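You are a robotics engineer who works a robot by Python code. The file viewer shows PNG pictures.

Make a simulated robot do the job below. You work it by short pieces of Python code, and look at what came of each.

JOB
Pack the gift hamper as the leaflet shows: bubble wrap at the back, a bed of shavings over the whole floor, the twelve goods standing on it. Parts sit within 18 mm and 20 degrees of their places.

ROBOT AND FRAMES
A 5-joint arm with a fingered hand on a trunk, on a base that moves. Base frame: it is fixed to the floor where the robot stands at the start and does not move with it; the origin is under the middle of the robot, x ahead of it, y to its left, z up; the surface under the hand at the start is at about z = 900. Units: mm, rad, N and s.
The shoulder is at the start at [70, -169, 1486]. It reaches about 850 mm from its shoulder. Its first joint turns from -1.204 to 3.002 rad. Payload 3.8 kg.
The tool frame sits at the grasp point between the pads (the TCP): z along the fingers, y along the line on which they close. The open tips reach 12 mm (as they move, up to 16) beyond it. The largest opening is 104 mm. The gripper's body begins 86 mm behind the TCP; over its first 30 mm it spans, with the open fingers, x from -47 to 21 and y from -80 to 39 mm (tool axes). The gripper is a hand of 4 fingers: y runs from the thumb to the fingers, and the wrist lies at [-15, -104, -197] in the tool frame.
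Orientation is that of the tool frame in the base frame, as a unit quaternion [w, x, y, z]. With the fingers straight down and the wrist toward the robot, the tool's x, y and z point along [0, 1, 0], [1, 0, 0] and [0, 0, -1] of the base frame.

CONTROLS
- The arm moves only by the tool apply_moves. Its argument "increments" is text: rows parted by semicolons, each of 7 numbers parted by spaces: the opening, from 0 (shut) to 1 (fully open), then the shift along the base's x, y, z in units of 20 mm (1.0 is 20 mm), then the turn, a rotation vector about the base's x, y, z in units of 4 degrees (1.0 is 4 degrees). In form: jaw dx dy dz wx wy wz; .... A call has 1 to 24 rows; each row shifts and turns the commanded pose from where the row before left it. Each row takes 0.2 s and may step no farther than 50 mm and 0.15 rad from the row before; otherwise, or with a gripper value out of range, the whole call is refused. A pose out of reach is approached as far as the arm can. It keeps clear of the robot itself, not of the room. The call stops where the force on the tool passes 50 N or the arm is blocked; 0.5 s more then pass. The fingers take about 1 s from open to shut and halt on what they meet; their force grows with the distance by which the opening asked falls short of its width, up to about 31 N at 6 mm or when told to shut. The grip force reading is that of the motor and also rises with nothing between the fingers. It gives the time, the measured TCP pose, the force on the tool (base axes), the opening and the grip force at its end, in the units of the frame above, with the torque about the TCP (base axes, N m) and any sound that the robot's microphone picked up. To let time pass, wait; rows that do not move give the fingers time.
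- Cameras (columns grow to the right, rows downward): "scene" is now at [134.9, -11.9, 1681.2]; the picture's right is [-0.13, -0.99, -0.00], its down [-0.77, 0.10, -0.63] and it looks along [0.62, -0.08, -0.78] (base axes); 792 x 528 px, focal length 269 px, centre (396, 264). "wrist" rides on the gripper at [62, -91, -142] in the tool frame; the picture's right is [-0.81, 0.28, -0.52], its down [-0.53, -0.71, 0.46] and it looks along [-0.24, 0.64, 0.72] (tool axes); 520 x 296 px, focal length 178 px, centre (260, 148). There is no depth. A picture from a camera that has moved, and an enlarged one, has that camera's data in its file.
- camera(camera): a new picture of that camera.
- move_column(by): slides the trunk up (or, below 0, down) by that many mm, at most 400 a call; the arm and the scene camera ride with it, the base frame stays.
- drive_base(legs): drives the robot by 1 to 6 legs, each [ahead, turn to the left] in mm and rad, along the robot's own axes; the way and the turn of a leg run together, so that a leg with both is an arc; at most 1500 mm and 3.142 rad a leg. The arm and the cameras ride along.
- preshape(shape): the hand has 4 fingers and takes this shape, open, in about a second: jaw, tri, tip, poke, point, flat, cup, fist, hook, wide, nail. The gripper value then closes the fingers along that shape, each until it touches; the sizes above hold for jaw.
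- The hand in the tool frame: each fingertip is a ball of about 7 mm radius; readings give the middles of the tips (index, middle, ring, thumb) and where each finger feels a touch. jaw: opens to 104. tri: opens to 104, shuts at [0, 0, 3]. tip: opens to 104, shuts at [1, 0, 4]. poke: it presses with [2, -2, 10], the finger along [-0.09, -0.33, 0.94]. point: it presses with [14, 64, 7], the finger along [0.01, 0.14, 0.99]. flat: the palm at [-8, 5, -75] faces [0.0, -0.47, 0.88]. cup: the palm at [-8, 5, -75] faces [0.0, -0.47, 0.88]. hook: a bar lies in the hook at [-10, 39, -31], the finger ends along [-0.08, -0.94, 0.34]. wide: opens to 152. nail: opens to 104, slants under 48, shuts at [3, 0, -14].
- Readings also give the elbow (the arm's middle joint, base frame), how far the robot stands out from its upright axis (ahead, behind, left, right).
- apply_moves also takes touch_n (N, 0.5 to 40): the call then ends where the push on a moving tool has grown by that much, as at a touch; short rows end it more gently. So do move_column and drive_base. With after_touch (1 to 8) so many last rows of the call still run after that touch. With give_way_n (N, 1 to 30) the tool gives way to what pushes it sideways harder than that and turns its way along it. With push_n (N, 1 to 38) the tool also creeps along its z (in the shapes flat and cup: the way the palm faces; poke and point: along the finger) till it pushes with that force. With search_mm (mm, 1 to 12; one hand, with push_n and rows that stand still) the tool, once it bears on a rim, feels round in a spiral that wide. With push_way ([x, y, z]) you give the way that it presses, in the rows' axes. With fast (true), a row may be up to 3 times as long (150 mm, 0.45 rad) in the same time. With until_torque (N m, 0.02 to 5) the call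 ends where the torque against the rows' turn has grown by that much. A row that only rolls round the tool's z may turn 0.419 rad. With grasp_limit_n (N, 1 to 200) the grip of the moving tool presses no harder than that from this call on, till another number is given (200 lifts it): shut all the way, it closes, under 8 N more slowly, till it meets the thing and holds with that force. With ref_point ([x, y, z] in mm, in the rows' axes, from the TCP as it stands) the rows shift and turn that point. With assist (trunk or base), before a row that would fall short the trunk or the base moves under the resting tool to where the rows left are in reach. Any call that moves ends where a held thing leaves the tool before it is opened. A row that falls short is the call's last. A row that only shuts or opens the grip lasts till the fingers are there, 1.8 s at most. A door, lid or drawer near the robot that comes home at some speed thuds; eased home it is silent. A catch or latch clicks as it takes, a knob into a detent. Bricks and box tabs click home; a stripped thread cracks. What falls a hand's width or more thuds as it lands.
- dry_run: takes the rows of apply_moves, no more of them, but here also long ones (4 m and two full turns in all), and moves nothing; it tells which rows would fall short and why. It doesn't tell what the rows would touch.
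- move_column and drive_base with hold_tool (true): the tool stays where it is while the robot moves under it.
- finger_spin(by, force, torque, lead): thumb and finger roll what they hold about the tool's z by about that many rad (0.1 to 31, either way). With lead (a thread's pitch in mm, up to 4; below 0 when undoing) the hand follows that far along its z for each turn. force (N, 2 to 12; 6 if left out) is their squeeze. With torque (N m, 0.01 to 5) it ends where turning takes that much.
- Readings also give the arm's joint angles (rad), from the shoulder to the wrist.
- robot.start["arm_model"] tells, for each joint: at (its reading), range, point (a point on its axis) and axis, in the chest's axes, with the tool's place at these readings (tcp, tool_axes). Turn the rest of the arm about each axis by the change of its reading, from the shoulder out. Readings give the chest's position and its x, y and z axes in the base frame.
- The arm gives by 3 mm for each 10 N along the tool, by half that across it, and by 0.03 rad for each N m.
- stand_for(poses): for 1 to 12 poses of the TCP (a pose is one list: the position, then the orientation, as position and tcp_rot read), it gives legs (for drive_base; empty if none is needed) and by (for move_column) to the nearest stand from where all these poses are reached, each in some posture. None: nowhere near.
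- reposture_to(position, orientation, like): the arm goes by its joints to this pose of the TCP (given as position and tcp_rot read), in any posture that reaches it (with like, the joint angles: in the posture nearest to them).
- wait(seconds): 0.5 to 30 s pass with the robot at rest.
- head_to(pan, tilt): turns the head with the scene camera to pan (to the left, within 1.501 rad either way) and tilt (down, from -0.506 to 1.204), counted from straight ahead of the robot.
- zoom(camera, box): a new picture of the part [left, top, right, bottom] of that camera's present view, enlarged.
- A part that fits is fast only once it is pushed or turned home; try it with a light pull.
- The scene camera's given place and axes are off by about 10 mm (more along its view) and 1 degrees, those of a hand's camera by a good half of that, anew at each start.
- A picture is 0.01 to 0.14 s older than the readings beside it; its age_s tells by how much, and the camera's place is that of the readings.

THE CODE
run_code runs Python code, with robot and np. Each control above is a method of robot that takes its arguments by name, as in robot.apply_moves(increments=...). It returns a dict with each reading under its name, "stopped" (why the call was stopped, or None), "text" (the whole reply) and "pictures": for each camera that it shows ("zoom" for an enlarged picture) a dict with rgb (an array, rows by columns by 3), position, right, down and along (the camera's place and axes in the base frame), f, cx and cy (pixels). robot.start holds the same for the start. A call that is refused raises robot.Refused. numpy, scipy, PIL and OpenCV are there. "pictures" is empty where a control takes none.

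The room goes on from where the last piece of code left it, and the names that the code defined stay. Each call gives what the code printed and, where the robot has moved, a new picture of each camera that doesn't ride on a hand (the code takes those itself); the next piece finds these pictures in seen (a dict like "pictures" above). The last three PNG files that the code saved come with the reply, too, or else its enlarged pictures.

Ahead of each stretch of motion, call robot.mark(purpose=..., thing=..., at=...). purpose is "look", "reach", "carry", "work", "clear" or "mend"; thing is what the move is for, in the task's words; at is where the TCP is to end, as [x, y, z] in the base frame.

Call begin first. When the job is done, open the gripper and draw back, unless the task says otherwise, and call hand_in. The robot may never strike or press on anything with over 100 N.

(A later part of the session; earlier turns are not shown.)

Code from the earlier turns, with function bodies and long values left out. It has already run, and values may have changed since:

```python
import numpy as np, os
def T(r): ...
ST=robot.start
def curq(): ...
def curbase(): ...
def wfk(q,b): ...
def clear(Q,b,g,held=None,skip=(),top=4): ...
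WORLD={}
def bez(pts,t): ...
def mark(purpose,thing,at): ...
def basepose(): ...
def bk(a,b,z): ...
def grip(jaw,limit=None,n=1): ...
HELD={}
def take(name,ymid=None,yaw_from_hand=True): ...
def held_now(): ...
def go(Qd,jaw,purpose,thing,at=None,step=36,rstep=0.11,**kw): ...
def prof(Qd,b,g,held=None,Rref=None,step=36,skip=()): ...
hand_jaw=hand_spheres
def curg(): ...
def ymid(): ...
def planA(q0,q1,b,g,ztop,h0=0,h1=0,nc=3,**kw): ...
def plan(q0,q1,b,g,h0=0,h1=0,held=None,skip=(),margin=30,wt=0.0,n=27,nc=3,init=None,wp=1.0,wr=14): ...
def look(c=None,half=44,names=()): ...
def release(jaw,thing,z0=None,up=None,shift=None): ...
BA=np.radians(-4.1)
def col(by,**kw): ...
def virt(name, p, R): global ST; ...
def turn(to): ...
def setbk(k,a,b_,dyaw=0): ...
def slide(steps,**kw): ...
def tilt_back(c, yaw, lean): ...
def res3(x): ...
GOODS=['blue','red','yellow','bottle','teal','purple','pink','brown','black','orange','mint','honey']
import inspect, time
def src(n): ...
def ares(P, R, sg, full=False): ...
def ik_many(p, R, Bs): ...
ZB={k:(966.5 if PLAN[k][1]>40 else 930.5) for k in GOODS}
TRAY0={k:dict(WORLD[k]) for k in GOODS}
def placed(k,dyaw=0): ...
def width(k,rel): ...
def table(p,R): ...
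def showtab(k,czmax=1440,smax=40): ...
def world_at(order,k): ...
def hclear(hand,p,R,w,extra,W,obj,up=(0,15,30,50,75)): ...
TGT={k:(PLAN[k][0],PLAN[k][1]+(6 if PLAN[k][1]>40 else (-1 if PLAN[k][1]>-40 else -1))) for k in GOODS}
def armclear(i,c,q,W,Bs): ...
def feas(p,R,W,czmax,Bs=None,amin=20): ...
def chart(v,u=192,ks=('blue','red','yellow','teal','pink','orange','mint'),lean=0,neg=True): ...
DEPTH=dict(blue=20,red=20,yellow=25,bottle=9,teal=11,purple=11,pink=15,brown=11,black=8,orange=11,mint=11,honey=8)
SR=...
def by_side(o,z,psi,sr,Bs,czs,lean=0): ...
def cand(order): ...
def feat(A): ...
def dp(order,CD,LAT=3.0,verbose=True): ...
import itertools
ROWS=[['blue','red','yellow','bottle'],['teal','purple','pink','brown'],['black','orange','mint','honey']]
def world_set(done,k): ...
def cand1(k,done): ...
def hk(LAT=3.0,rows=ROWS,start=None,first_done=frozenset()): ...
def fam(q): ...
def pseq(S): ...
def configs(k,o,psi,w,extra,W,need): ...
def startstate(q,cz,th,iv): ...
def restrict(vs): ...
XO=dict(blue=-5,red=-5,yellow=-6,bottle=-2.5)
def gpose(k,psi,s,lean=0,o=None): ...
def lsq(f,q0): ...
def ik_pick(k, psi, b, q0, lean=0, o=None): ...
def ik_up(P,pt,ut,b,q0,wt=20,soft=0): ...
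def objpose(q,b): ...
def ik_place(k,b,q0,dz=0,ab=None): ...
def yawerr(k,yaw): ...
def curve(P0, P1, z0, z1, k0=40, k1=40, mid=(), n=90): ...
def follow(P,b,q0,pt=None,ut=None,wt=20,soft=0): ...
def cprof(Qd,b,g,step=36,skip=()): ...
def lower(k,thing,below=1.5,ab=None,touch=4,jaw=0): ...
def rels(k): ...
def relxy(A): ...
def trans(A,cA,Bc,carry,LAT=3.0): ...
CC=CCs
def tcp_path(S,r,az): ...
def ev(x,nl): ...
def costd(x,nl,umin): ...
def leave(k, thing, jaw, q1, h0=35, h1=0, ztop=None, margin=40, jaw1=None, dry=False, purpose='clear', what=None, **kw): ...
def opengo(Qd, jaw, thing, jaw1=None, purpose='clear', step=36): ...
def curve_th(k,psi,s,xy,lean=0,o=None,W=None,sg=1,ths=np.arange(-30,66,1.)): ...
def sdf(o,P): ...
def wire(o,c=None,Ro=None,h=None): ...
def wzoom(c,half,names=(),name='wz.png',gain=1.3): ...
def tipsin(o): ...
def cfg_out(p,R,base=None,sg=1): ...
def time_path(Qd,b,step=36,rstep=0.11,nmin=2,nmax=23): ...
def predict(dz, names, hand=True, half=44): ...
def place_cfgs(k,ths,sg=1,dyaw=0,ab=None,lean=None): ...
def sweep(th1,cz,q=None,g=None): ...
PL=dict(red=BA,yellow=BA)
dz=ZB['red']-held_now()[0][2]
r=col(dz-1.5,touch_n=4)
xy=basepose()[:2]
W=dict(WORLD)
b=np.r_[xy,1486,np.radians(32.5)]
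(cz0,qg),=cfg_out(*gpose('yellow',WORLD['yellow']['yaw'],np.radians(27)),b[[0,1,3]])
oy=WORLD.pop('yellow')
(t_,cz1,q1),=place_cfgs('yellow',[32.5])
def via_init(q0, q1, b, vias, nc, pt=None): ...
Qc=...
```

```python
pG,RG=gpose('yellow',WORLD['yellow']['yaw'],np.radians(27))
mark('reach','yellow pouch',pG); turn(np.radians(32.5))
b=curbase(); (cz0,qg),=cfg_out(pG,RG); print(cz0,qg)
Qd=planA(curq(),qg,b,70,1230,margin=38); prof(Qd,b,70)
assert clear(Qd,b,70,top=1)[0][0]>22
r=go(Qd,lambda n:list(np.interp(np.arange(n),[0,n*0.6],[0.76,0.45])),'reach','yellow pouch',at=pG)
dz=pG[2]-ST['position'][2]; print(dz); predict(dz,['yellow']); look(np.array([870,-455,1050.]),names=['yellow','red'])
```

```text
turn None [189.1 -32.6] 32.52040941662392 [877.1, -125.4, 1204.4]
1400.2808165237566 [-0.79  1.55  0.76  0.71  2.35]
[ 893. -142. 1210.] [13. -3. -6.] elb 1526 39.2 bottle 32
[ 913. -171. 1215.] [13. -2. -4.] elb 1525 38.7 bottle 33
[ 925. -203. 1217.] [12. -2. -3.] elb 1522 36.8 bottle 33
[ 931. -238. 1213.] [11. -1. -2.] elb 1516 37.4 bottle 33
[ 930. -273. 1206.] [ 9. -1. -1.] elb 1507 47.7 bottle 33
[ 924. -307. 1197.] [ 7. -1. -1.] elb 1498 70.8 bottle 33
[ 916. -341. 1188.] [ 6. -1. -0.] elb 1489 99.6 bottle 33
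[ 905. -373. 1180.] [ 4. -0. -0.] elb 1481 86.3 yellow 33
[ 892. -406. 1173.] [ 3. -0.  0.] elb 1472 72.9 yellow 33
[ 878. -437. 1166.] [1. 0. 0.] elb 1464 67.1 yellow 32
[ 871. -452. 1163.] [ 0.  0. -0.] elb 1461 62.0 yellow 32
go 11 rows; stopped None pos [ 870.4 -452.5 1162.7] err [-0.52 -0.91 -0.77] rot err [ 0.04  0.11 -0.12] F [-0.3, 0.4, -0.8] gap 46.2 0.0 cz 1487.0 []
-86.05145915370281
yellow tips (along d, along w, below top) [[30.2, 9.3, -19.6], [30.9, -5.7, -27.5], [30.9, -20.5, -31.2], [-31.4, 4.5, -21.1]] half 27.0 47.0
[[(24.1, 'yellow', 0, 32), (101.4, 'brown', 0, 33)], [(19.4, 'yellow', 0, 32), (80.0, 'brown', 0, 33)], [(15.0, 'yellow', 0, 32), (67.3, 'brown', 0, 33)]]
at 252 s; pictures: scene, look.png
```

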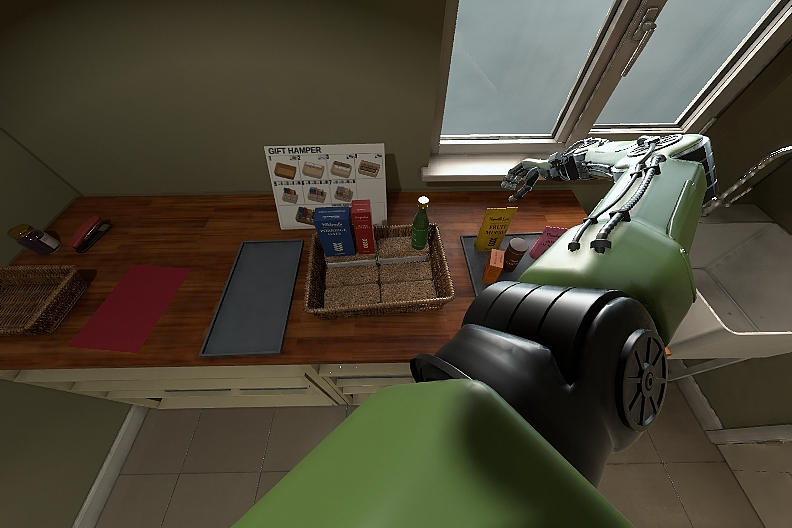

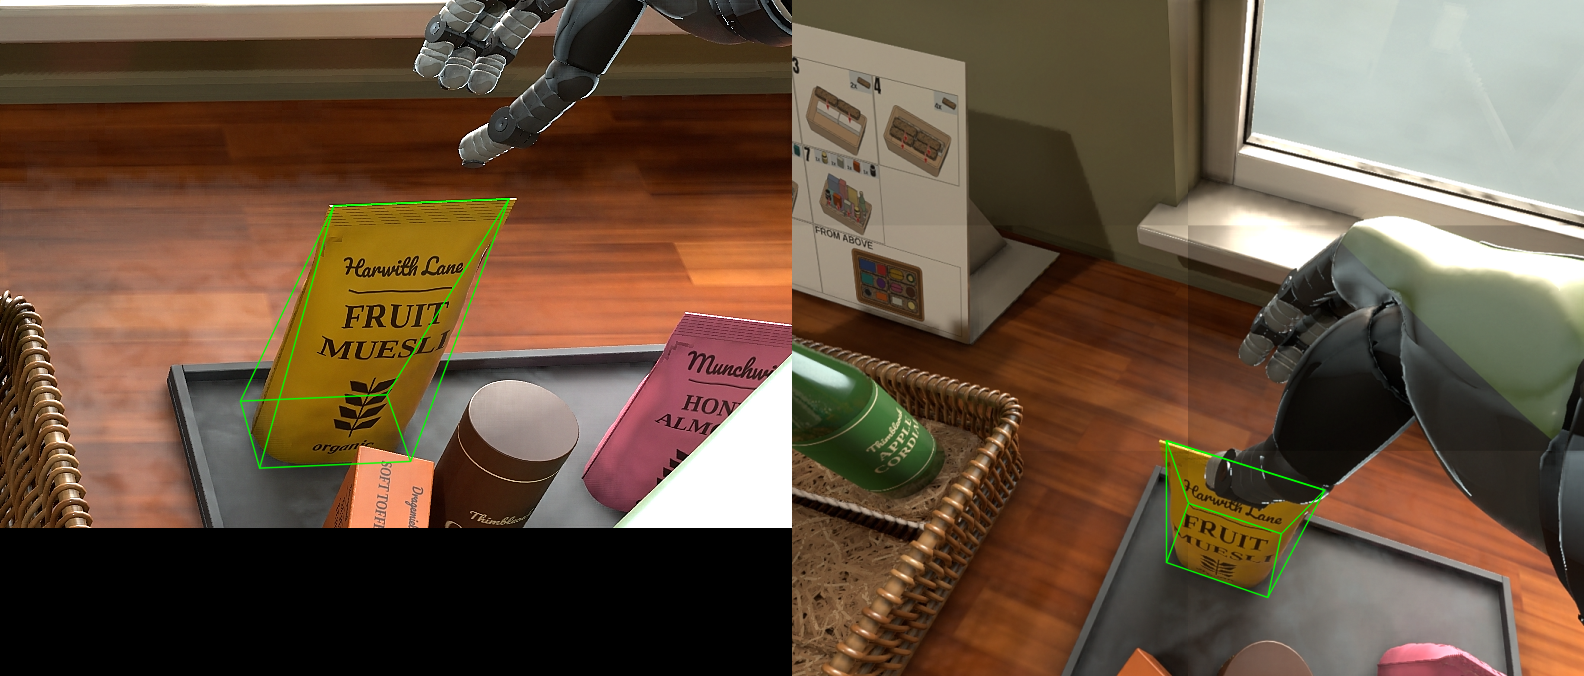

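```python
r=col(dz); predict(0,['yellow']); assert not ST.get('touch')
r=grip(0,15); print(r.get('touch'),r['force']); take('yellow',ymid() if r.get('touch') and r['touch'][0] and r['touch'][3] else None); look(np.array([870,-455,1020.]))
```

```text
col -86.1 stopped None pos [870.6, -451.2, 1077.1] F [0.4, 0.0, 0.2] gap 46.2 0.1 cz 1400.3 []
yellow tips (along d, along w, below top) [[30.2, 10.6, -19.2], [30.9, -4.3, -27.0], [31.0, -19.2, -30.8], [-31.4, 5.8, -20.7]] half 27.0 47.0
[[(15.2, 'yellow', 0, 32), (68.2, 'brown', 0, 33)], [(15.2, 'yellow', 0, 32), (68.2, 'brown', 0, 33)], [(15.2, 'yellow', 0, 32), (68.2, 'brown', 0, 33)]]
{'stopped': None, 'time_s': 255.0, 'position': [870.7, -451.1, 1076.8], 'tcp_rot': [-0.156, 0.727, 0.646, 0.174], 'force': [1.0, -0.4, -0.3], 'finger_gap': 11.6, 'finger_force': 11.5, 'joint angles': [-0.798, 1.55, 0.0, 0.763, 0.0, 0.71, 2.356], 'robot x, y, heading': [185.6, -29.8, 0.568], 'chest position': [188.9, -31.1, 1400.3]}
   mean force : [0.12, -0.01, 0.4]
   touch : [[5.1, 3.7, 5.4], None, None, [-1.5, -11.4, 5.4]]
   joints allow a turn about the tool's z of : [0.0, 0.0]
[[6.4, 9.0, 3.9], [-10.3, 12.7, 3.9], [-27.1, 16.2, -0.3], [0.8, -18.9, 2.7]]
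[[5.1, 3.7, 5.4], None, None, [-1.5, -11.4, 5.4]] [1.0, -0.4, -0.3]
held yellow bottom centre in tool [-81.89  -3.5  151.69]
held at [406.46  98.2 ] 904.4742833608943 yaw -2.6247487397958085 tilt 1.2074182697257333e-06
at 255 s; pictures: scene, look.png
```

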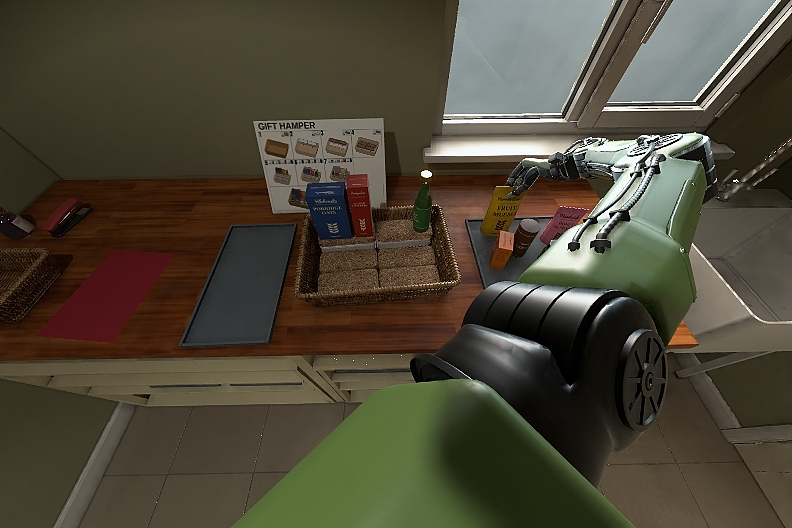

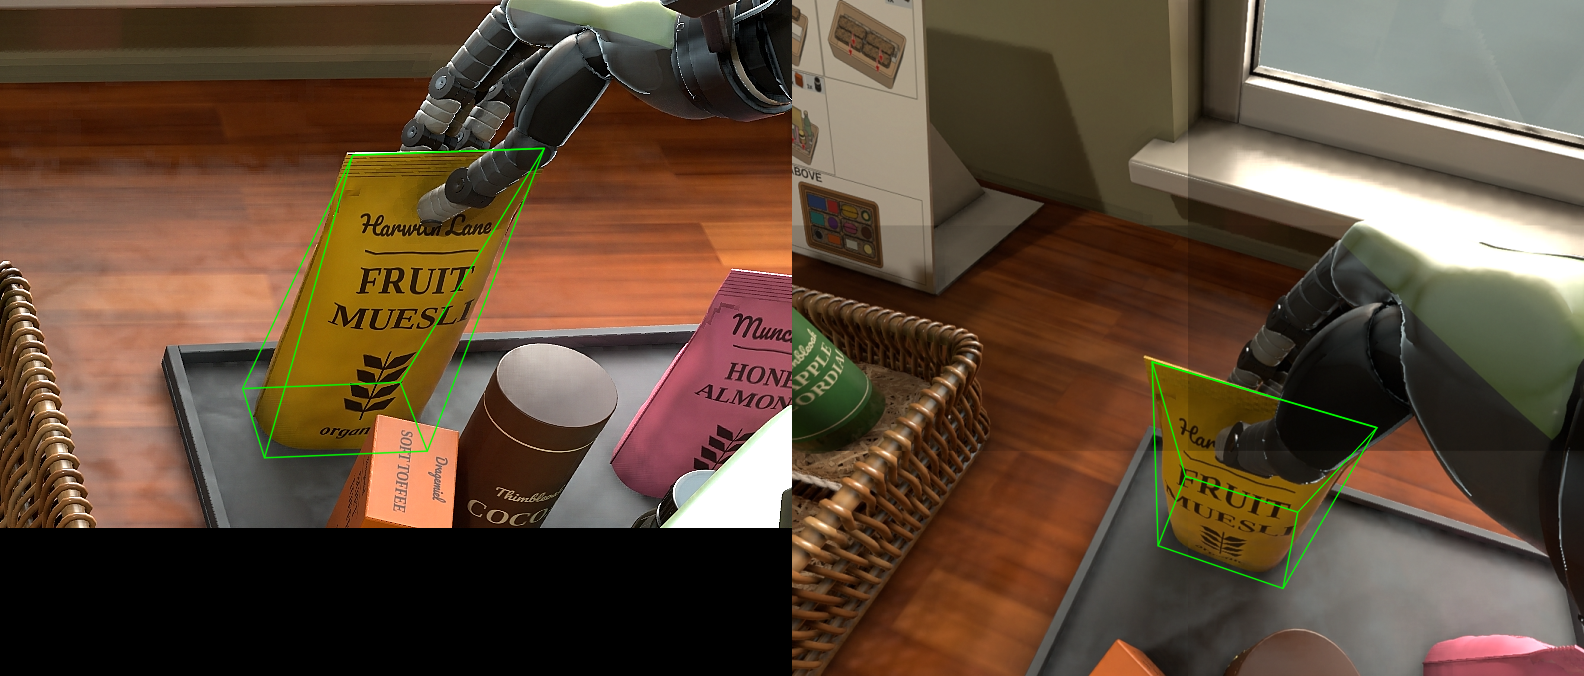

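```python
(t_,cz1,q1),=place_cfgs('yellow',[np.degrees(curbase()[3])]); pT=wfk(q1,np.r_[curbase()[:2],cz1,curbase()[3]])[0]
mark('carry','yellow pouch',pT); r=col(1486-curbase()[2]); print(r['torque'],r['fingertips']); look(held_now()[0]+[0,0,100])
```

```text
col 85.7 stopped None pos [872.3, -451.7, 1161.6] F [0.0, 0.0, -3.6] gap 9.9 14.7 cz 1485.9 [('touch', [[5.1, 5.6, 5.8], [-12.4, 7.1, 5.4], None, [-0.4, -10.2, 4.1]])]
[-0.02, 0.01, 0.01] [[4.9, 9.0, 3.9], [-11.1, 10.8, 3.7], [-27.1, 12.9, -1.1], [0.4, -15.1, 2.4]]
held at [406.71  99.6 ] 989.27499579087 yaw -2.6047682643790173 tilt 0.11137720881082716
at 257 s; pictures: scene, look.png
```

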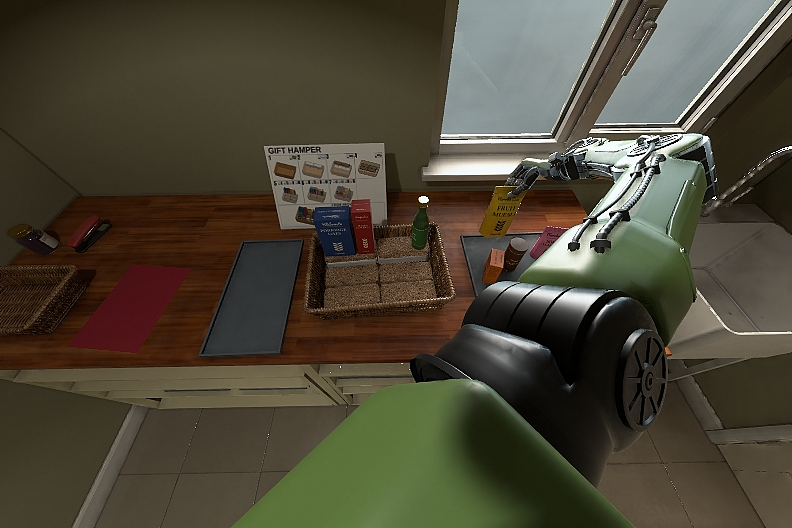

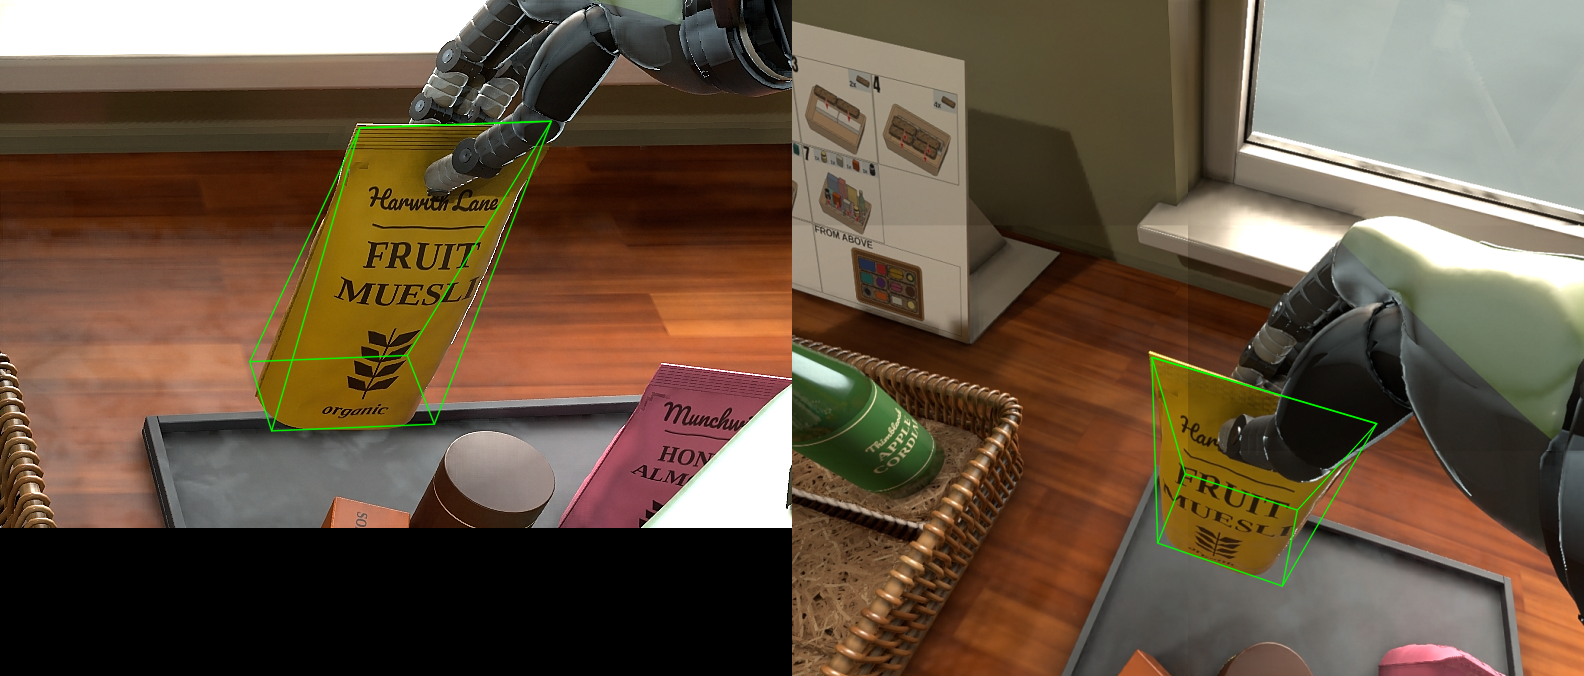

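```python
b=curbase(); HELD['S']=np.concatenate([HELD['S'],np.c_[np.array([[0,y,z] for y in (-47,47) for z in (120,155,187)])@HELD['Ro'].T+HELD['ct'],np.full(6,3.)]])
Qc=plan(curq(),q1,b,curg(),held=HELD['S'],margin=32,wt=11,nc=4,n=35,wr=8,init=via_init(curq(),q1,b,[np.array([810,-400,1080.]),bk(230,-70,1075),bk(55,-60,1050),bk(55,0,1025)],4)); cprof(Qc,b,curg(),step=32)
```

```text
[ 862. -447.  994.] yaw 2 tilt 0.7 [-0.8   1.57  0.76  0.77  2.31] [(33.7, 'brown', 58), (52.9, 'orange', 61)]
[ 855. -428. 1002.] yaw 10 tilt 0.6 [-0.8   1.59  0.76  0.86  2.24] [(33.9, 'brown', 58), (42.0, 'orange', 60)]
[ 848. -408. 1009.] yaw 17 tilt 0.3 [-0.8   1.6   0.77  0.94  2.17] [(37.1, 'brown', 58), (37.6, 'orange', 60)]
[ 841. -389. 1015.] yaw 24 tilt 0.3 [-0.81  1.63  0.79  1.01  2.1 ] [(37.8, 'orange', 60), (44.7, 'brown', 58)]
[ 833. -372. 1020.] yaw 32 tilt 0.3 [-0.82  1.65  0.81  1.08  2.03] [(38.1, 'orange', 59), (55.0, 'brown', 58)]
[ 825. -354. 1024.] yaw 39 tilt 0.3 [-0.83  1.69  0.84  1.13  1.96] [(41.6, 'orange', 59), (44.5, 'basket', 65)]
[ 817. -336. 1028.] yaw 46 tilt 0.2 [-0.85  1.72  0.87  1.18  1.89] [(35.4, 'basket', 65), (50.3, 'orange', 59)]
[ 807. -316. 1031.] yaw 54 tilt 0.1 [-0.87  1.77  0.91  1.22  1.83] [(31.3, 'basket', 65), (58.8, 'orange', 58)]
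[ 795. -294. 1033.] yaw 61 tilt 0.5 [-0.89  1.81  0.96  1.25  1.77] [(31.5, 'basket', 65), (72.9, 'orange', 58)]
[ 781. -265. 1035.] yaw 68 tilt 1.4 [-0.91  1.87  1.03  1.27  1.72] [(34.1, 'basket', 64), (52.8, 'bottle', 62)]
[ 766. -229. 1036.] yaw 74 tilt 2.3 [-0.91  1.92  1.14  1.24  1.7 ] [(33.6, 'bottle', 72), (33.9, 'basket', 66)]
[ 758. -192. 1032.] yaw 75 tilt 2.3 [-0.88  1.95  1.26  1.13  1.73] [(29.4, 'bottle', 72), (30.9, 'basket', 58)]
[ 762. -160. 1025.] yaw 69 tilt 1.2 [-0.83  1.94  1.39  0.94  1.81] [(31.9, 'bottle', 72), (32.4, 'basket', 58)]
[ 771. -140. 1019.] yaw 62 tilt 0.4 [-0.8   1.92  1.49  0.76  1.9 ] [(36.8, 'bottle', 72), (47.1, 'basket', 58)]
[ 780. -127. 1016.] yaw 55 tilt 0.3 [-0.77  1.91  1.55  0.61  1.99] [(37.0, 'bottle', 66), (50.9, 'A1', 62)]
[ 789. -118. 1014.] yaw 47 tilt 0.1 [-0.76  1.9   1.6   0.48  2.08] [(35.5, 'bottle', 66), (48.3, 'A1', 62)]
[ 798. -113. 1014.] yaw 40 tilt 0.6 [-0.75  1.9   1.64  0.37  2.19] [(32.7, 'bottle', 72), (47.6, 'A1', 62)]
[ 807. -109. 1015.] yaw 32 tilt 1.4 [-0.75  1.92  1.66  0.26  2.3 ] [(28.3, 'bottle', 72), (47.6, 'A1', 62)]
[ 818. -107. 1016.] yaw 25 tilt 2.2 [-0.75  1.94  1.68  0.16  2.42] [(23.4, 'bottle', 72), (33.6, 'red', 75)]
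[ 832. -105. 1018.] yaw 18 tilt 2.5 [-0.77  1.98  1.69  0.06  2.55] [(18.8, 'bottle', 72), (19.2, 'red', 75)]
[ 848. -104. 1020.] yaw 10 tilt 2.2 [-0.79  2.02  1.71 -0.05  2.68] [(15.7, 'bottle', 76), (16.4, 'red', 65)]
[ 868. -104. 1021.] yaw 3 tilt 0.9 [-0.82  2.07  1.72 -0.17  2.81] [(13.2, 'bottle', 76), (15.1, 'red', 111)]
[ 878. -104. 1022.] yaw -0 tilt 0.0 [-0.83  2.1   1.72 -0.23  2.87] [(13.2, 'bottle', 66), (14.4, 'red', 111)]
at 257 s; pictures: none, as the robot has not moved
```

```python
r=go(Qc,0,'carry','yellow pouch',at=pT,step=32)
look(held_now()[0]+[0,0,70],50,names=['red','bottle']); dz=ZB['yellow']-held_now()[0][2]; print(dz); predict(dz+6,[]); print(clear(curq(),curbase()+[0,0,dz,0],44,None,top=3))
```

```text
go 23 rows; stopped None pos [ 880.7  -99.5 1193.8] err [-1.39  0.67 -0.21] rot err [ 0.25  0.17 -0.25] F [0.0, -0.8, -3.5] gap 10.0 15.2 cz 1487.3 [('touch', [[4.7, 3.6, 4.9], [-11.1, 5.4, 4.4], None, [-0.9, -9.8, 3.9]])]
held at [54.5  82.64] 1021.4729503702185 yaw -0.24814274337981607 tilt 0.29844829231872233
-50.97295037021854
[[(13.6, 'red', 0, 111), (14.6, 'bottle', 0, 76)], [(13.6, 'red', 0, 111), (14.4, 'bottle', 0, 86)], [(10.4, 'A1', 0, 62), (12.5, 'bottle', 0, 108)]]
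[(22.2, 'bottle', 0, 48), (45.7, 'red', 0, 10), (88.3, 'leaflet', 0, 15)]
at 261 s; pictures: scene, look.png
```

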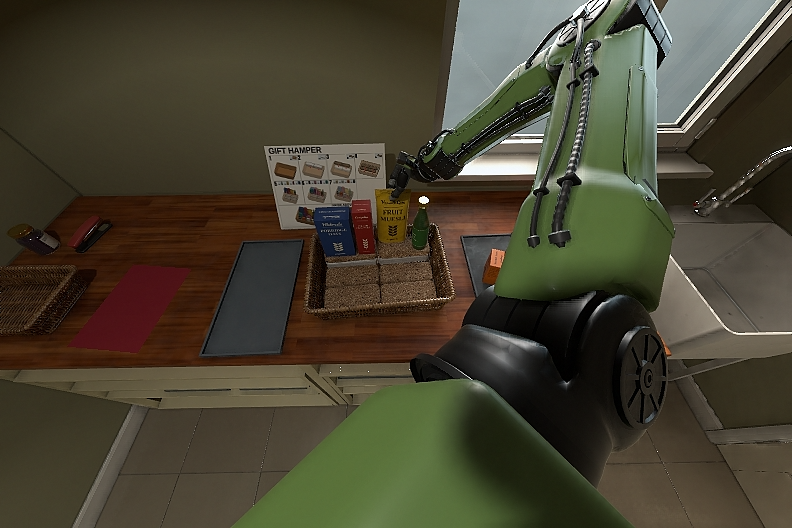

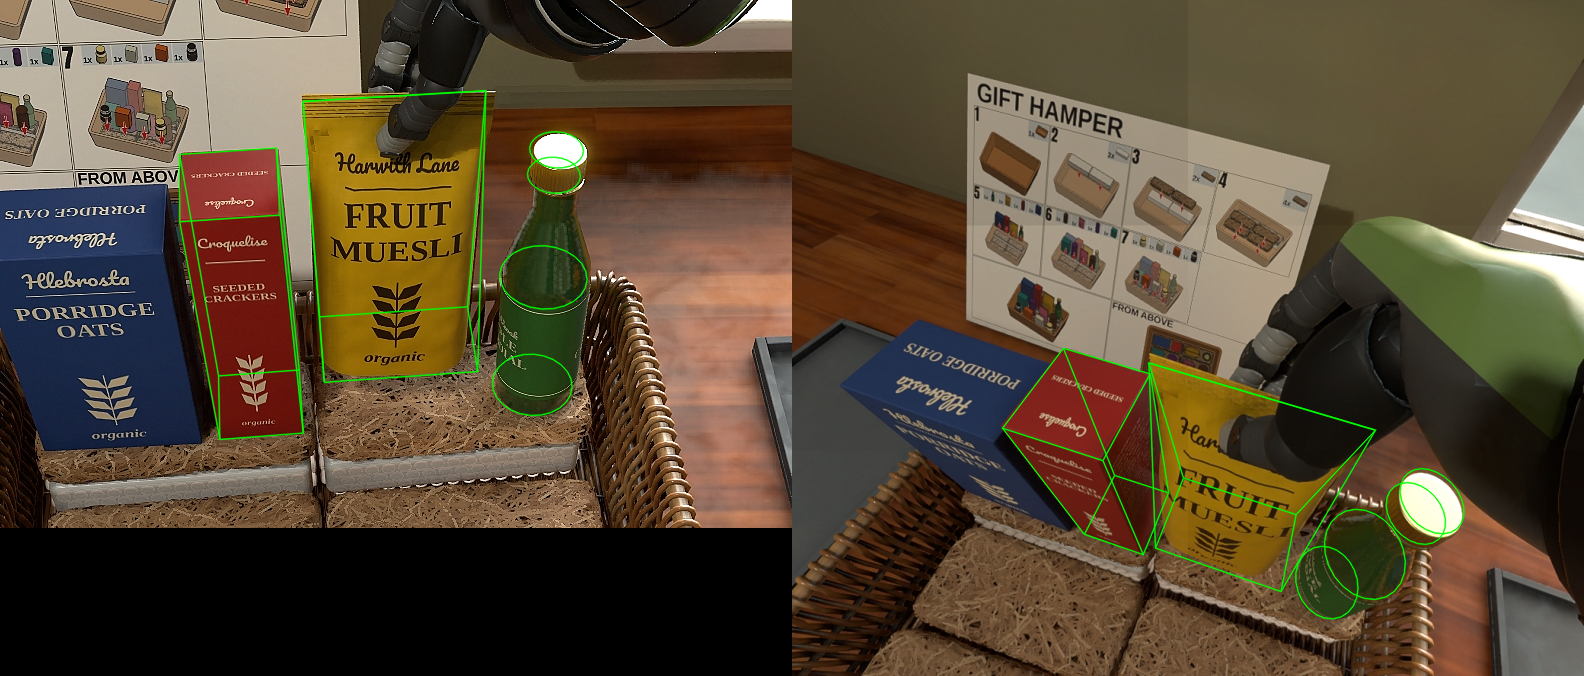

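```python
r=col(dz-1.5,touch_n=5); print(r['torque']); look(held_now()[0]+[0,0,70],50,names=['red','bottle'])
```

```text
col -52.5 stopped the force on the tool changed by as much as was asked; the commanded pose is now the measured one pos [882.7, -99.2, 1145.9] F [0.3, -0.9, -0.4] gap 9.6 15.2 cz 1436.8 [('touch', [[5.3, 4.0, 5.2], [-13.1, 4.8, 4.5], None, [-1.7, -9.4, 4.0]])]
[-0.03, -0.02, 0.01]
held at [53.81 85.56] 973.5465554853679 yaw 0.009976512141673955 tilt 0.3446350923608813
at 265 s; pictures: scene, look.png
```

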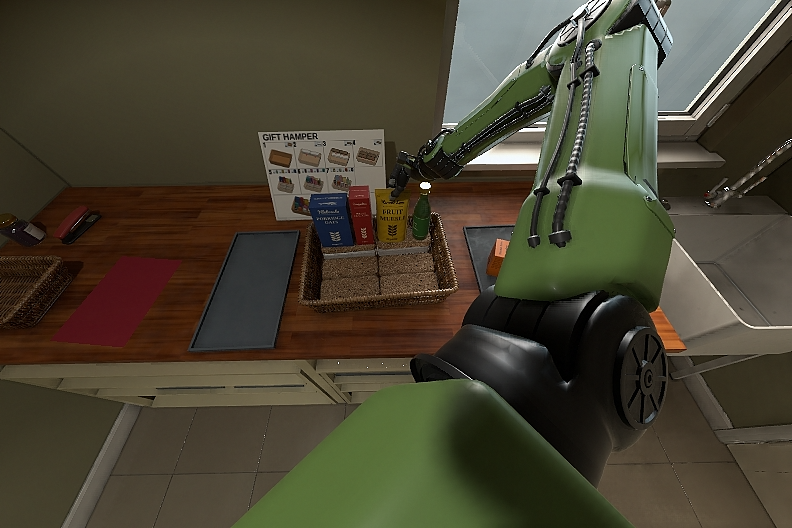

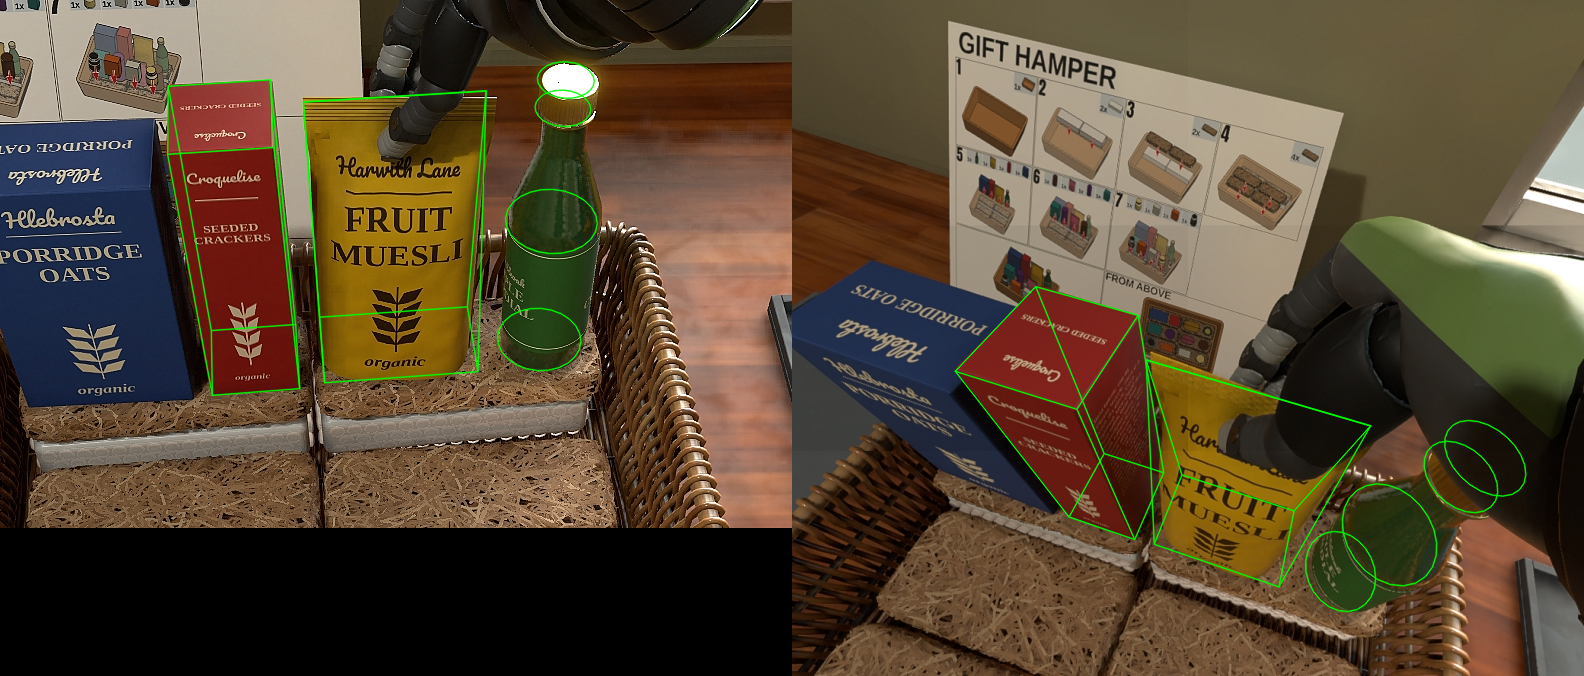

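```python
release(0.42,'yellow pouch',z0=970.5)
look(bk(10,84,1060),56,names=['blue','red','yellow','bottle'])
```

```text
set yellow [53.81 85.56] 973.5465554853679 0.009976512141666003 tilt 0.3446350923608813
open [[6.0, 29.2, 4.3], [-10.9, 27.9, 4.0], [-26.6, 28.8, -0.1], [0.4, -29.7, 3.6]] None [-0.6, 0.2, -0.3] []
col 49.0 stopped None pos [881.0, -101.0, 1194.3] F [0.3, -0.5, -0.1] gap 43.3 0.0 cz 1486.5 []
at 268 s; pictures: scene, look.png
```

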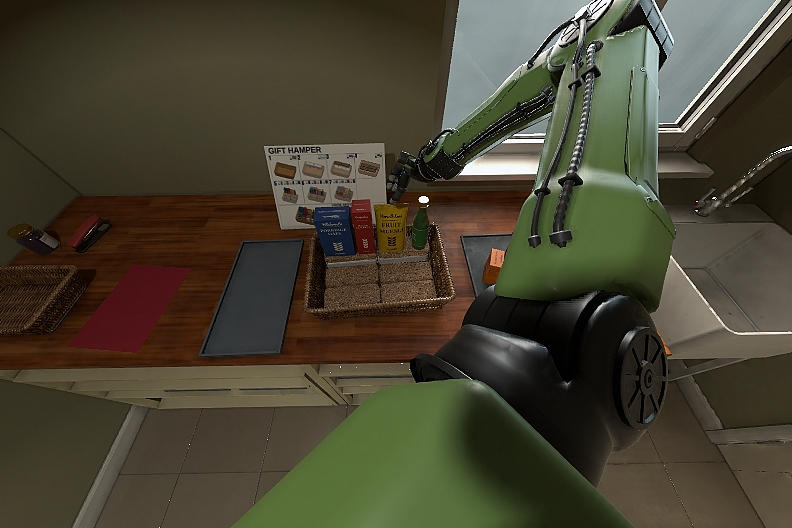

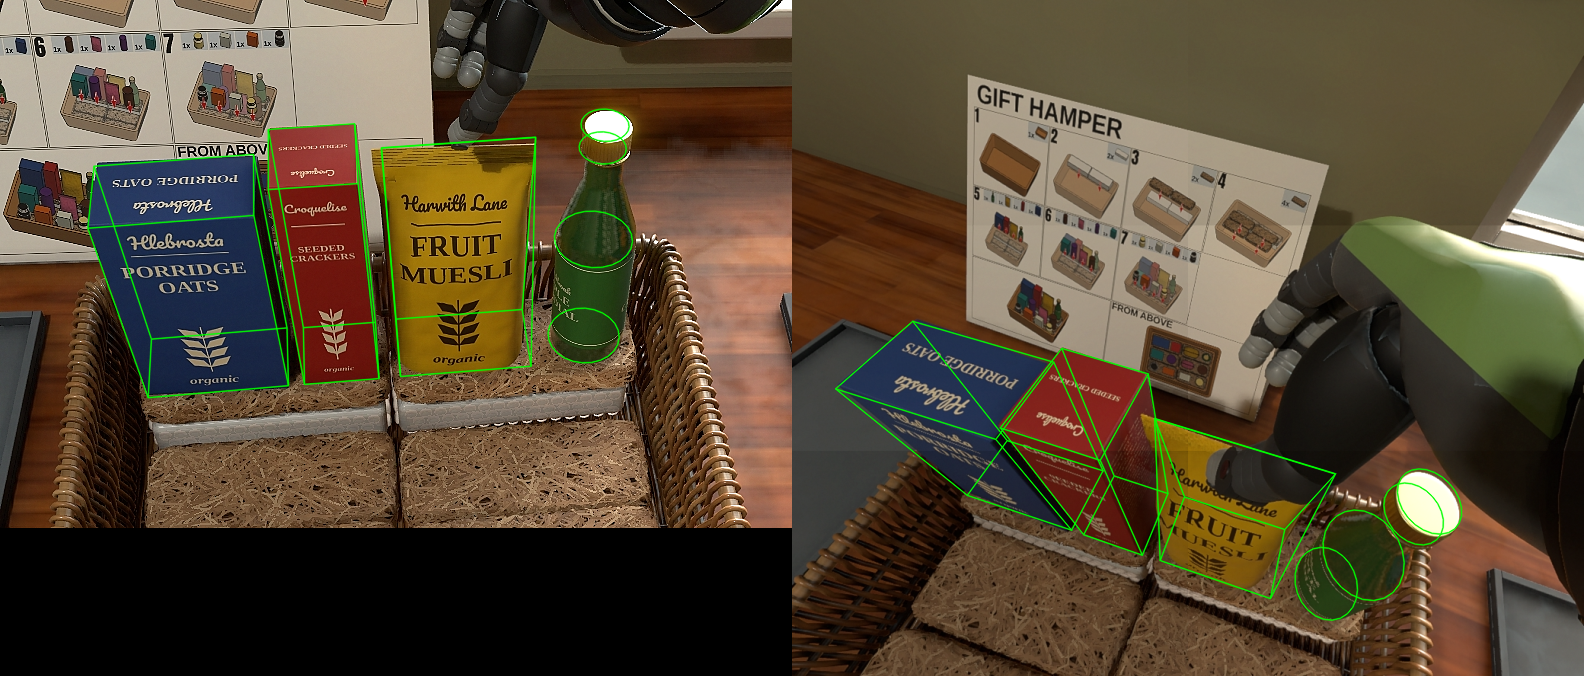

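```python
setbk('yellow',50.5,85,-2); WORLD['yellow']['w']=98; setbk('bottle',143.5,83)
DONE=['blue','bottle','red','yellow']
ZB.update({k:933.5 for k in ROWS[1]+ROWS[2]})
for k in ('B1','B2','C1','C2'): WORLD[k]['z1']=933
for k in ('A1','A2'): WORLD[k]['z1']=970
TGT.update(teal=(-134,-1),purple=(-47,-1),pink=(51,-2),brown=(139.7,-3),black=(-139.7,-78),orange=(-50,-78),mint=(50,-79.5),honey=(139.7,-79.5))
def world_set(done,k):
    W={n:o for n,o in WORLD.items() if n not in GOODS}
    for n in GOODS:
        if n!=k and (n in WORLD or n not in DONE): W[n]=WORLD[n] if n in DONE else (placed(n) if n in done else TRAY0[n])
    return W
VS2=np.array([0.]); TH2=np.radians(32.5+np.arange(-65,31,2.5)); CZ2=np.r_[np.arange(1245,1480,15.),1486]; nT=len(TH2); BS2=np.array([[*basepose()[:2],t] for t in TH2])
SR.update(teal=(-20,18),pink=(-20,30),mint=(-20,20),orange=(-20,20),purple=(-18,15),brown=(-18,15),black=(-18,15),honey=(-18,15))
def cand1(k,done):
    W=world_set(done,k); o=TRAY0[k]; ob_=placed(k); L=[]
    if o['t']=='c':
        ps=np.radians(np.arange(-80,131,10.)); w=width(k,0)
        L.append((np.concatenate([configs(k,o,p,w,20,W,7) for p in ps]),np.concatenate([configs(k,ob_,p,w,10,W,5) for p in ps])))
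    else:
        for pp,pl,w in rels(k):
            if w<90: L.append((configs(k,o,pp,w,20,W,5),np.concatenate([configs(k,placed(k,d),pl+d,w,10,W,3)+np.r_[np.zeros(9),abs(d)*4] for d in np.radians([-3,0,3])])))
    a=np.array([o['x'],o['y']]);e=np.array([ob_['x'],ob_['y']]); top=1000
    for n,x in W.items():
        if n in GOODS:
            d=np.array([x['x'],x['y']])-a; f=d@(e-a)/((e-a)@(e-a))
            if 0.02<f<0.98 and np.linalg.norm(d-f*(e-a))<55: top=max(top,x['z1'] if n not in done else min(x['z1'],1050))
    return [(a_,b_) for a_,b_ in L if len(a_) and len(b_)],(top-1000)*0.008
def replan():
    global CC
    CC={}; rows=[r_ for r_ in ROWS if not all(n in DONE for n in r_)]
    for row in rows:
        base_=[n for r_ in ROWS[:ROWS.index(row)] for n in r_]; d0=frozenset(n for n in row if n in DONE)
        for m in range(4):
            for sub in itertools.combinations(row,m):
                if d0<=set(sub):
                    for k in row:
                        if k not in sub: CC[k,frozenset(sub)]=cand1(k,base_+list(sub))
    S=hk(0.0,rows=rows,start=startstate(curq(),curbase()[2],curbase()[3],0),first_done=frozenset(n for n in rows[0] if n in DONE)); pseq(S); return S
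t0=time.time(); S=replan(); print(time.time()-t0)
```

```text
teal    v0 th  0.0 cz1260 psi  83 s -2 q[-0.9  2.2  1.   1.3  0.9] f1.9 p0.4 -> v0 th 45.0 cz1275 psi  86 s -1 q[-0.7  2.3  1.7  0.4  1.7] f1.3 p0.3 5.0
pink    v0 th 20.0 cz1245 psi -19 s 19 q[-0.9  1.8  0.5  0.9  2.5] f1.2 p1.0 -> v0 th 30.0 cz1395 psi  -1 s 20 q[-0.9  2.2  2.  -0.5  2.8] f0.6 p0.9 11.2
purple  v0 th-10.0 cz1486 psi -80 s-10 q[ 0.1  0.7  1.6 -1.6  1.1] f-0.7 p0.1 -> v0 th  5.0 cz1486 psi  40 s -8 q[ 0.5 -0.3  1.4 -1.3 -0.6] f-0.5 p0.4 16.4
brown   v0 th  5.0 cz1486 psi -40 s-10 q[ 0.4  0.6  1.1 -1.1  0.6] f-0.5 p0.1 -> v0 th  5.0 cz1470 psi  10 s -9 q[ 0.3  0.1  1.7 -1.3 -0.1] f-0.4 p0.1 17.5
honey   v0 th  5.0 cz1486 psi -80 s-15 q[ 0.3  0.7  0.8 -1.3  1.1] f-0.8 p0.1 -> v0 th  5.0 cz1486 psi  20 s-14 q[ 0.1  0.   1.8 -1.2 -0.3] f-0.2 p0.6 19.6
black   v0 th  5.0 cz1486 psi -50 s-13 q[ 0.3  0.6  1.  -1.1  0.8] f-0.5 p0.1 -> v0 th 32.5 cz1486 psi  50 s-15 q[ 0.1  0.   1.8 -1.2 -0.4] f-0.2 p0.3 23.1
mint    v0 th 32.5 cz1410 psi -26 s 16 q[-0.8  1.2  0.4  0.7  2.2] f0.9 p1.0 -> v0 th 32.5 cz1380 psi  -4 s 15 q[-1.   2.1  2.3 -0.9  2.8] f0.4 p1.0 27.8
orange  v0 th 32.5 cz1486 psi -27 s  7 q[-1.   1.4  1.5 -0.4  2.3] f0.4 p1.1 -> v0 th 42.5 cz1365 psi  83 s  6 q[-0.8  2.   1.9  0.2  1.5] f1.3 p0.6 32.5

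86.15983438491821
at 268 s; pictures: none, as the robot has not moved
```

```python
xy=basepose()[:2]; XO['teal']=-5; DEPTH['teal']=11; PL['teal']=BA+np.pi/2; pp=WORLD['teal']['yaw']+np.pi/2
W=world_set(DONE,'teal')
for s in (-4,-8):
    print('s',s,hclear(hand_jaw,*gpose('teal',PL['teal'],np.radians(s),0,placed('teal')),73,16,W,placed('teal')),hclear(hand_jaw,*gpose('teal',pp,np.radians(s)),73,28,W,WORLD['teal']))
    print('  pick',[(t,c,q.round(2).tolist()) for t,c,q in curve_th('teal',pp,s,xy,ths=np.arange(2,18,3.))])
    print('  place',[(t,c,q.round(2).tolist()) for t,c,q in curve_th('teal',PL['teal'],s,xy,o=placed('teal'),ths=np.arange(46,58,3.))])
```

```text
s -4 (23.583691633507343, 'blue', 2.9581912952906606) (38.296378723001155, 'honey', 6.1596315671951345)
  pick [(np.float64(2.0), 1305, [-0.98, 2.07, 1.08, 1.22, 0.82]), (np.float64(5.0), 1332, [-1.03, 2.0, 1.06, 1.2, 0.78]), (np.float64(8.0), 1354, [-1.06, 1.92, 1.04, 1.19, 0.75]), (np.float64(11.0), 1372, [-1.09, 1.85, 1.01, 1.18, 0.72])]
  place [(np.float64(46.0), 1306, [-0.73, 2.23, 1.74, 0.28, 1.66]), (np.float64(49.0), 1347, [-0.79, 2.12, 1.73, 0.22, 1.59]), (np.float64(52.0), 1380, [-0.84, 2.03, 1.71, 0.19, 1.52]), (np.float64(55.0), 1408, [-0.87, 1.93, 1.68, 0.17, 1.46])]
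s -8 (29.42884810297504, 'blue', 2.7209089159979456) (38.10602825972021, 'honey', 5.969987300911155)
  pick [(np.float64(2.0), 1318, [-0.97, 2.03, 1.14, 1.13, 0.76]), (np.float64(5.0), 1345, [-1.01, 1.95, 1.11, 1.12, 0.72]), (np.float64(8.0), 1366, [-1.04, 1.88, 1.08, 1.11, 0.68]), (np.float64(11.0), 1383, [-1.06, 1.81, 1.05, 1.11, 0.65]), (np.float64(14.0), 1398, [-1.08, 1.74, 1.02, 1.12, 0.63])]
  place [(np.float64(46.0), 1316, [-0.73, 2.22, 1.79, 0.17, 1.61]), (np.float64(49.0), 1354, [-0.79, 2.12, 1.78, 0.12, 1.54]), (np.float64(52.0), 1385, [-0.83, 2.01, 1.76, 0.09, 1.47]), (np.float64(55.0), 1412, [-0.87, 1.91, 1.73, 0.07, 1.41])]
at 268 s; pictures: none, as the robot has not moved
```

```python
def reach_turn(k,thing,pG,RG,th,jaw,ztop,margin=40,need=20,sg=1,dry=False,h0=0):
    b=curbase(); (cz0,qg)=cfg_out(pG,RG,[b[0],b[1],np.radians(th)],sg)[0]; print('cz',cz0,qg)
    j0=ST['finger_gap']/104; g=104*max(jaw,j0); Qd=planA(curq(),qg,b,104*(jaw+j0)/2,ztop,h0=h0,margin=margin); prof(Qd,b,104*(jaw+j0)/2); sw=sweep(th,b[2],qg,104*jaw); print('sweep',sw)
    if dry: return
    assert sw[0]>need and clear(Qd[8:],b,104*(jaw+j0)/2,top=1)[0][0]>need
    go(Qd,lambda n:list(np.interp(np.arange(n),[n*0.3,n*0.9],[j0,jaw])),'reach',thing,at=pG)
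    if abs(np.radians(th)-b[3])>0.02: turn(np.radians(th))
    dz=pG[2]-ST['position'][2]; print('dz',dz,'off',np.array(ST['position'])[:2]-pG[:2]); predict(dz,[k]); return dz
pG,RG=gpose('teal',pp,np.radians(-4))
reach_turn('teal','teal box',pG,RG,7,0.97,1215,dry=True)
```

```text
cz 1347.5651614288295 [-1.05  1.95  1.04  1.19  0.76]
[ 880. -107. 1198.] [  21.   29. -106.] elb 1574 43.2 yellow 32
[ 878. -116. 1202.] [  20.   28. -100.] elb 1567 45.3 yellow 33
[ 876. -125. 1205.] [ 18.  28. -94.] elb 1560 47.5 yellow 33
[ 874. -135. 1208.] [ 17.  27. -88.] elb 1553 47.8 bottle 33
[ 871. -146. 1211.] [ 16.  26. -82.] elb 1547 42.5 bottle 33
[ 867. -157. 1213.] [ 15.  25. -76.] elb 1543 40.0 bottle 33
[ 863. -169. 1216.] [ 15.  24. -70.] elb 1539 39.8 bottle 33
[ 858. -181. 1217.] [ 14.  23. -64.] elb 1536 41.1 bottle 33
[ 853. -194. 1218.] [ 13.  21. -59.] elb 1534 43.3 bottle 32
[ 847. -206. 1218.] [ 12.  19. -53.] elb 1532 42.0 bottle 21
[ 841. -219. 1218.] [ 11.  18. -47.] elb 1531 41.7 bottle 32
[ 834. -232. 1217.] [ 10.  16. -41.] elb 1529 41.5 bottle 21
[ 827. -243. 1214.] [ 10.  14. -35.] elb 1528 40.3 bottle 21
[ 821. -254. 1211.] [  9.  12. -30.] elb 1527 40.0 bottle 32
[ 815. -263. 1205.] [  8.  10. -24.] elb 1526 39.6 bottle 32
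[ 811. -270. 1198.] [  6.   8. -19.] elb 1525 39.4 bottle 32
[ 807. -275. 1188.] [  5.   5. -13.] elb 1525 39.3 bottle 32
[ 805. -278. 1176.] [ 3.  3. -8.] elb 1524 39.5 bottle 32
[ 803. -279. 1163.] [ 1.  1. -2.] elb 1524 40.8 bottle 32
[ 803. -279. 1156.] [0. 0. 0.] elb 1523 43.2 bottle 31
sweep (42.6, 'bottle', 0, 32, 33)
at 268 s; pictures: none, as the robot has not moved
```

```python
import io,contextlib
_prof=prof
def prof(*a,**k):
    if VERB[0]: _prof(*a,**k)
VERB=[False]
dz=reach_turn('teal','teal box',pG,RG,7,0.97,1215); look(np.array([641,-520,1000.]),names=['teal','purple','orange'])
```

```text
cz 1347.5651614288295 [-1.05  1.95  1.04  1.19  0.76]
sweep (42.6, 'bottle', 0, 32, 33)
go 20 rows; stopped None pos [ 803.  -280.2 1158.6] err [-0.01 -0.74  2.25] rot err [ 0.27 -0.02 -0.06] F [-0.6, 0.3, 0.3] gap 95.9 0.0 cz 1487.7 []
turn None [189.3 -31.8] 7.1520222091648 [639.6, -518.6, 1156.2]
dz -138.7852305854143 off [3.28 1.35]
teal tips (along d, along w, below top) [[-7.5, 54.0, -16.3], [10.3, 57.8, -14.7], [26.0, 58.9, -9.5], [-1.3, -56.9, -12.7]] half 26.148210807670317 36.3529207302575
[[(49.6, 'teal', 0, 10), (85.4, 'purple', 0, 33)], [(14.4, 'teal', 0, 10), (56.9, 'honey', 0, 33)], [(5.2, 'teal', 0, 36), (38.4, 'honey', 0, 33)]]
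at 274 s; pictures: scene, look.png
```

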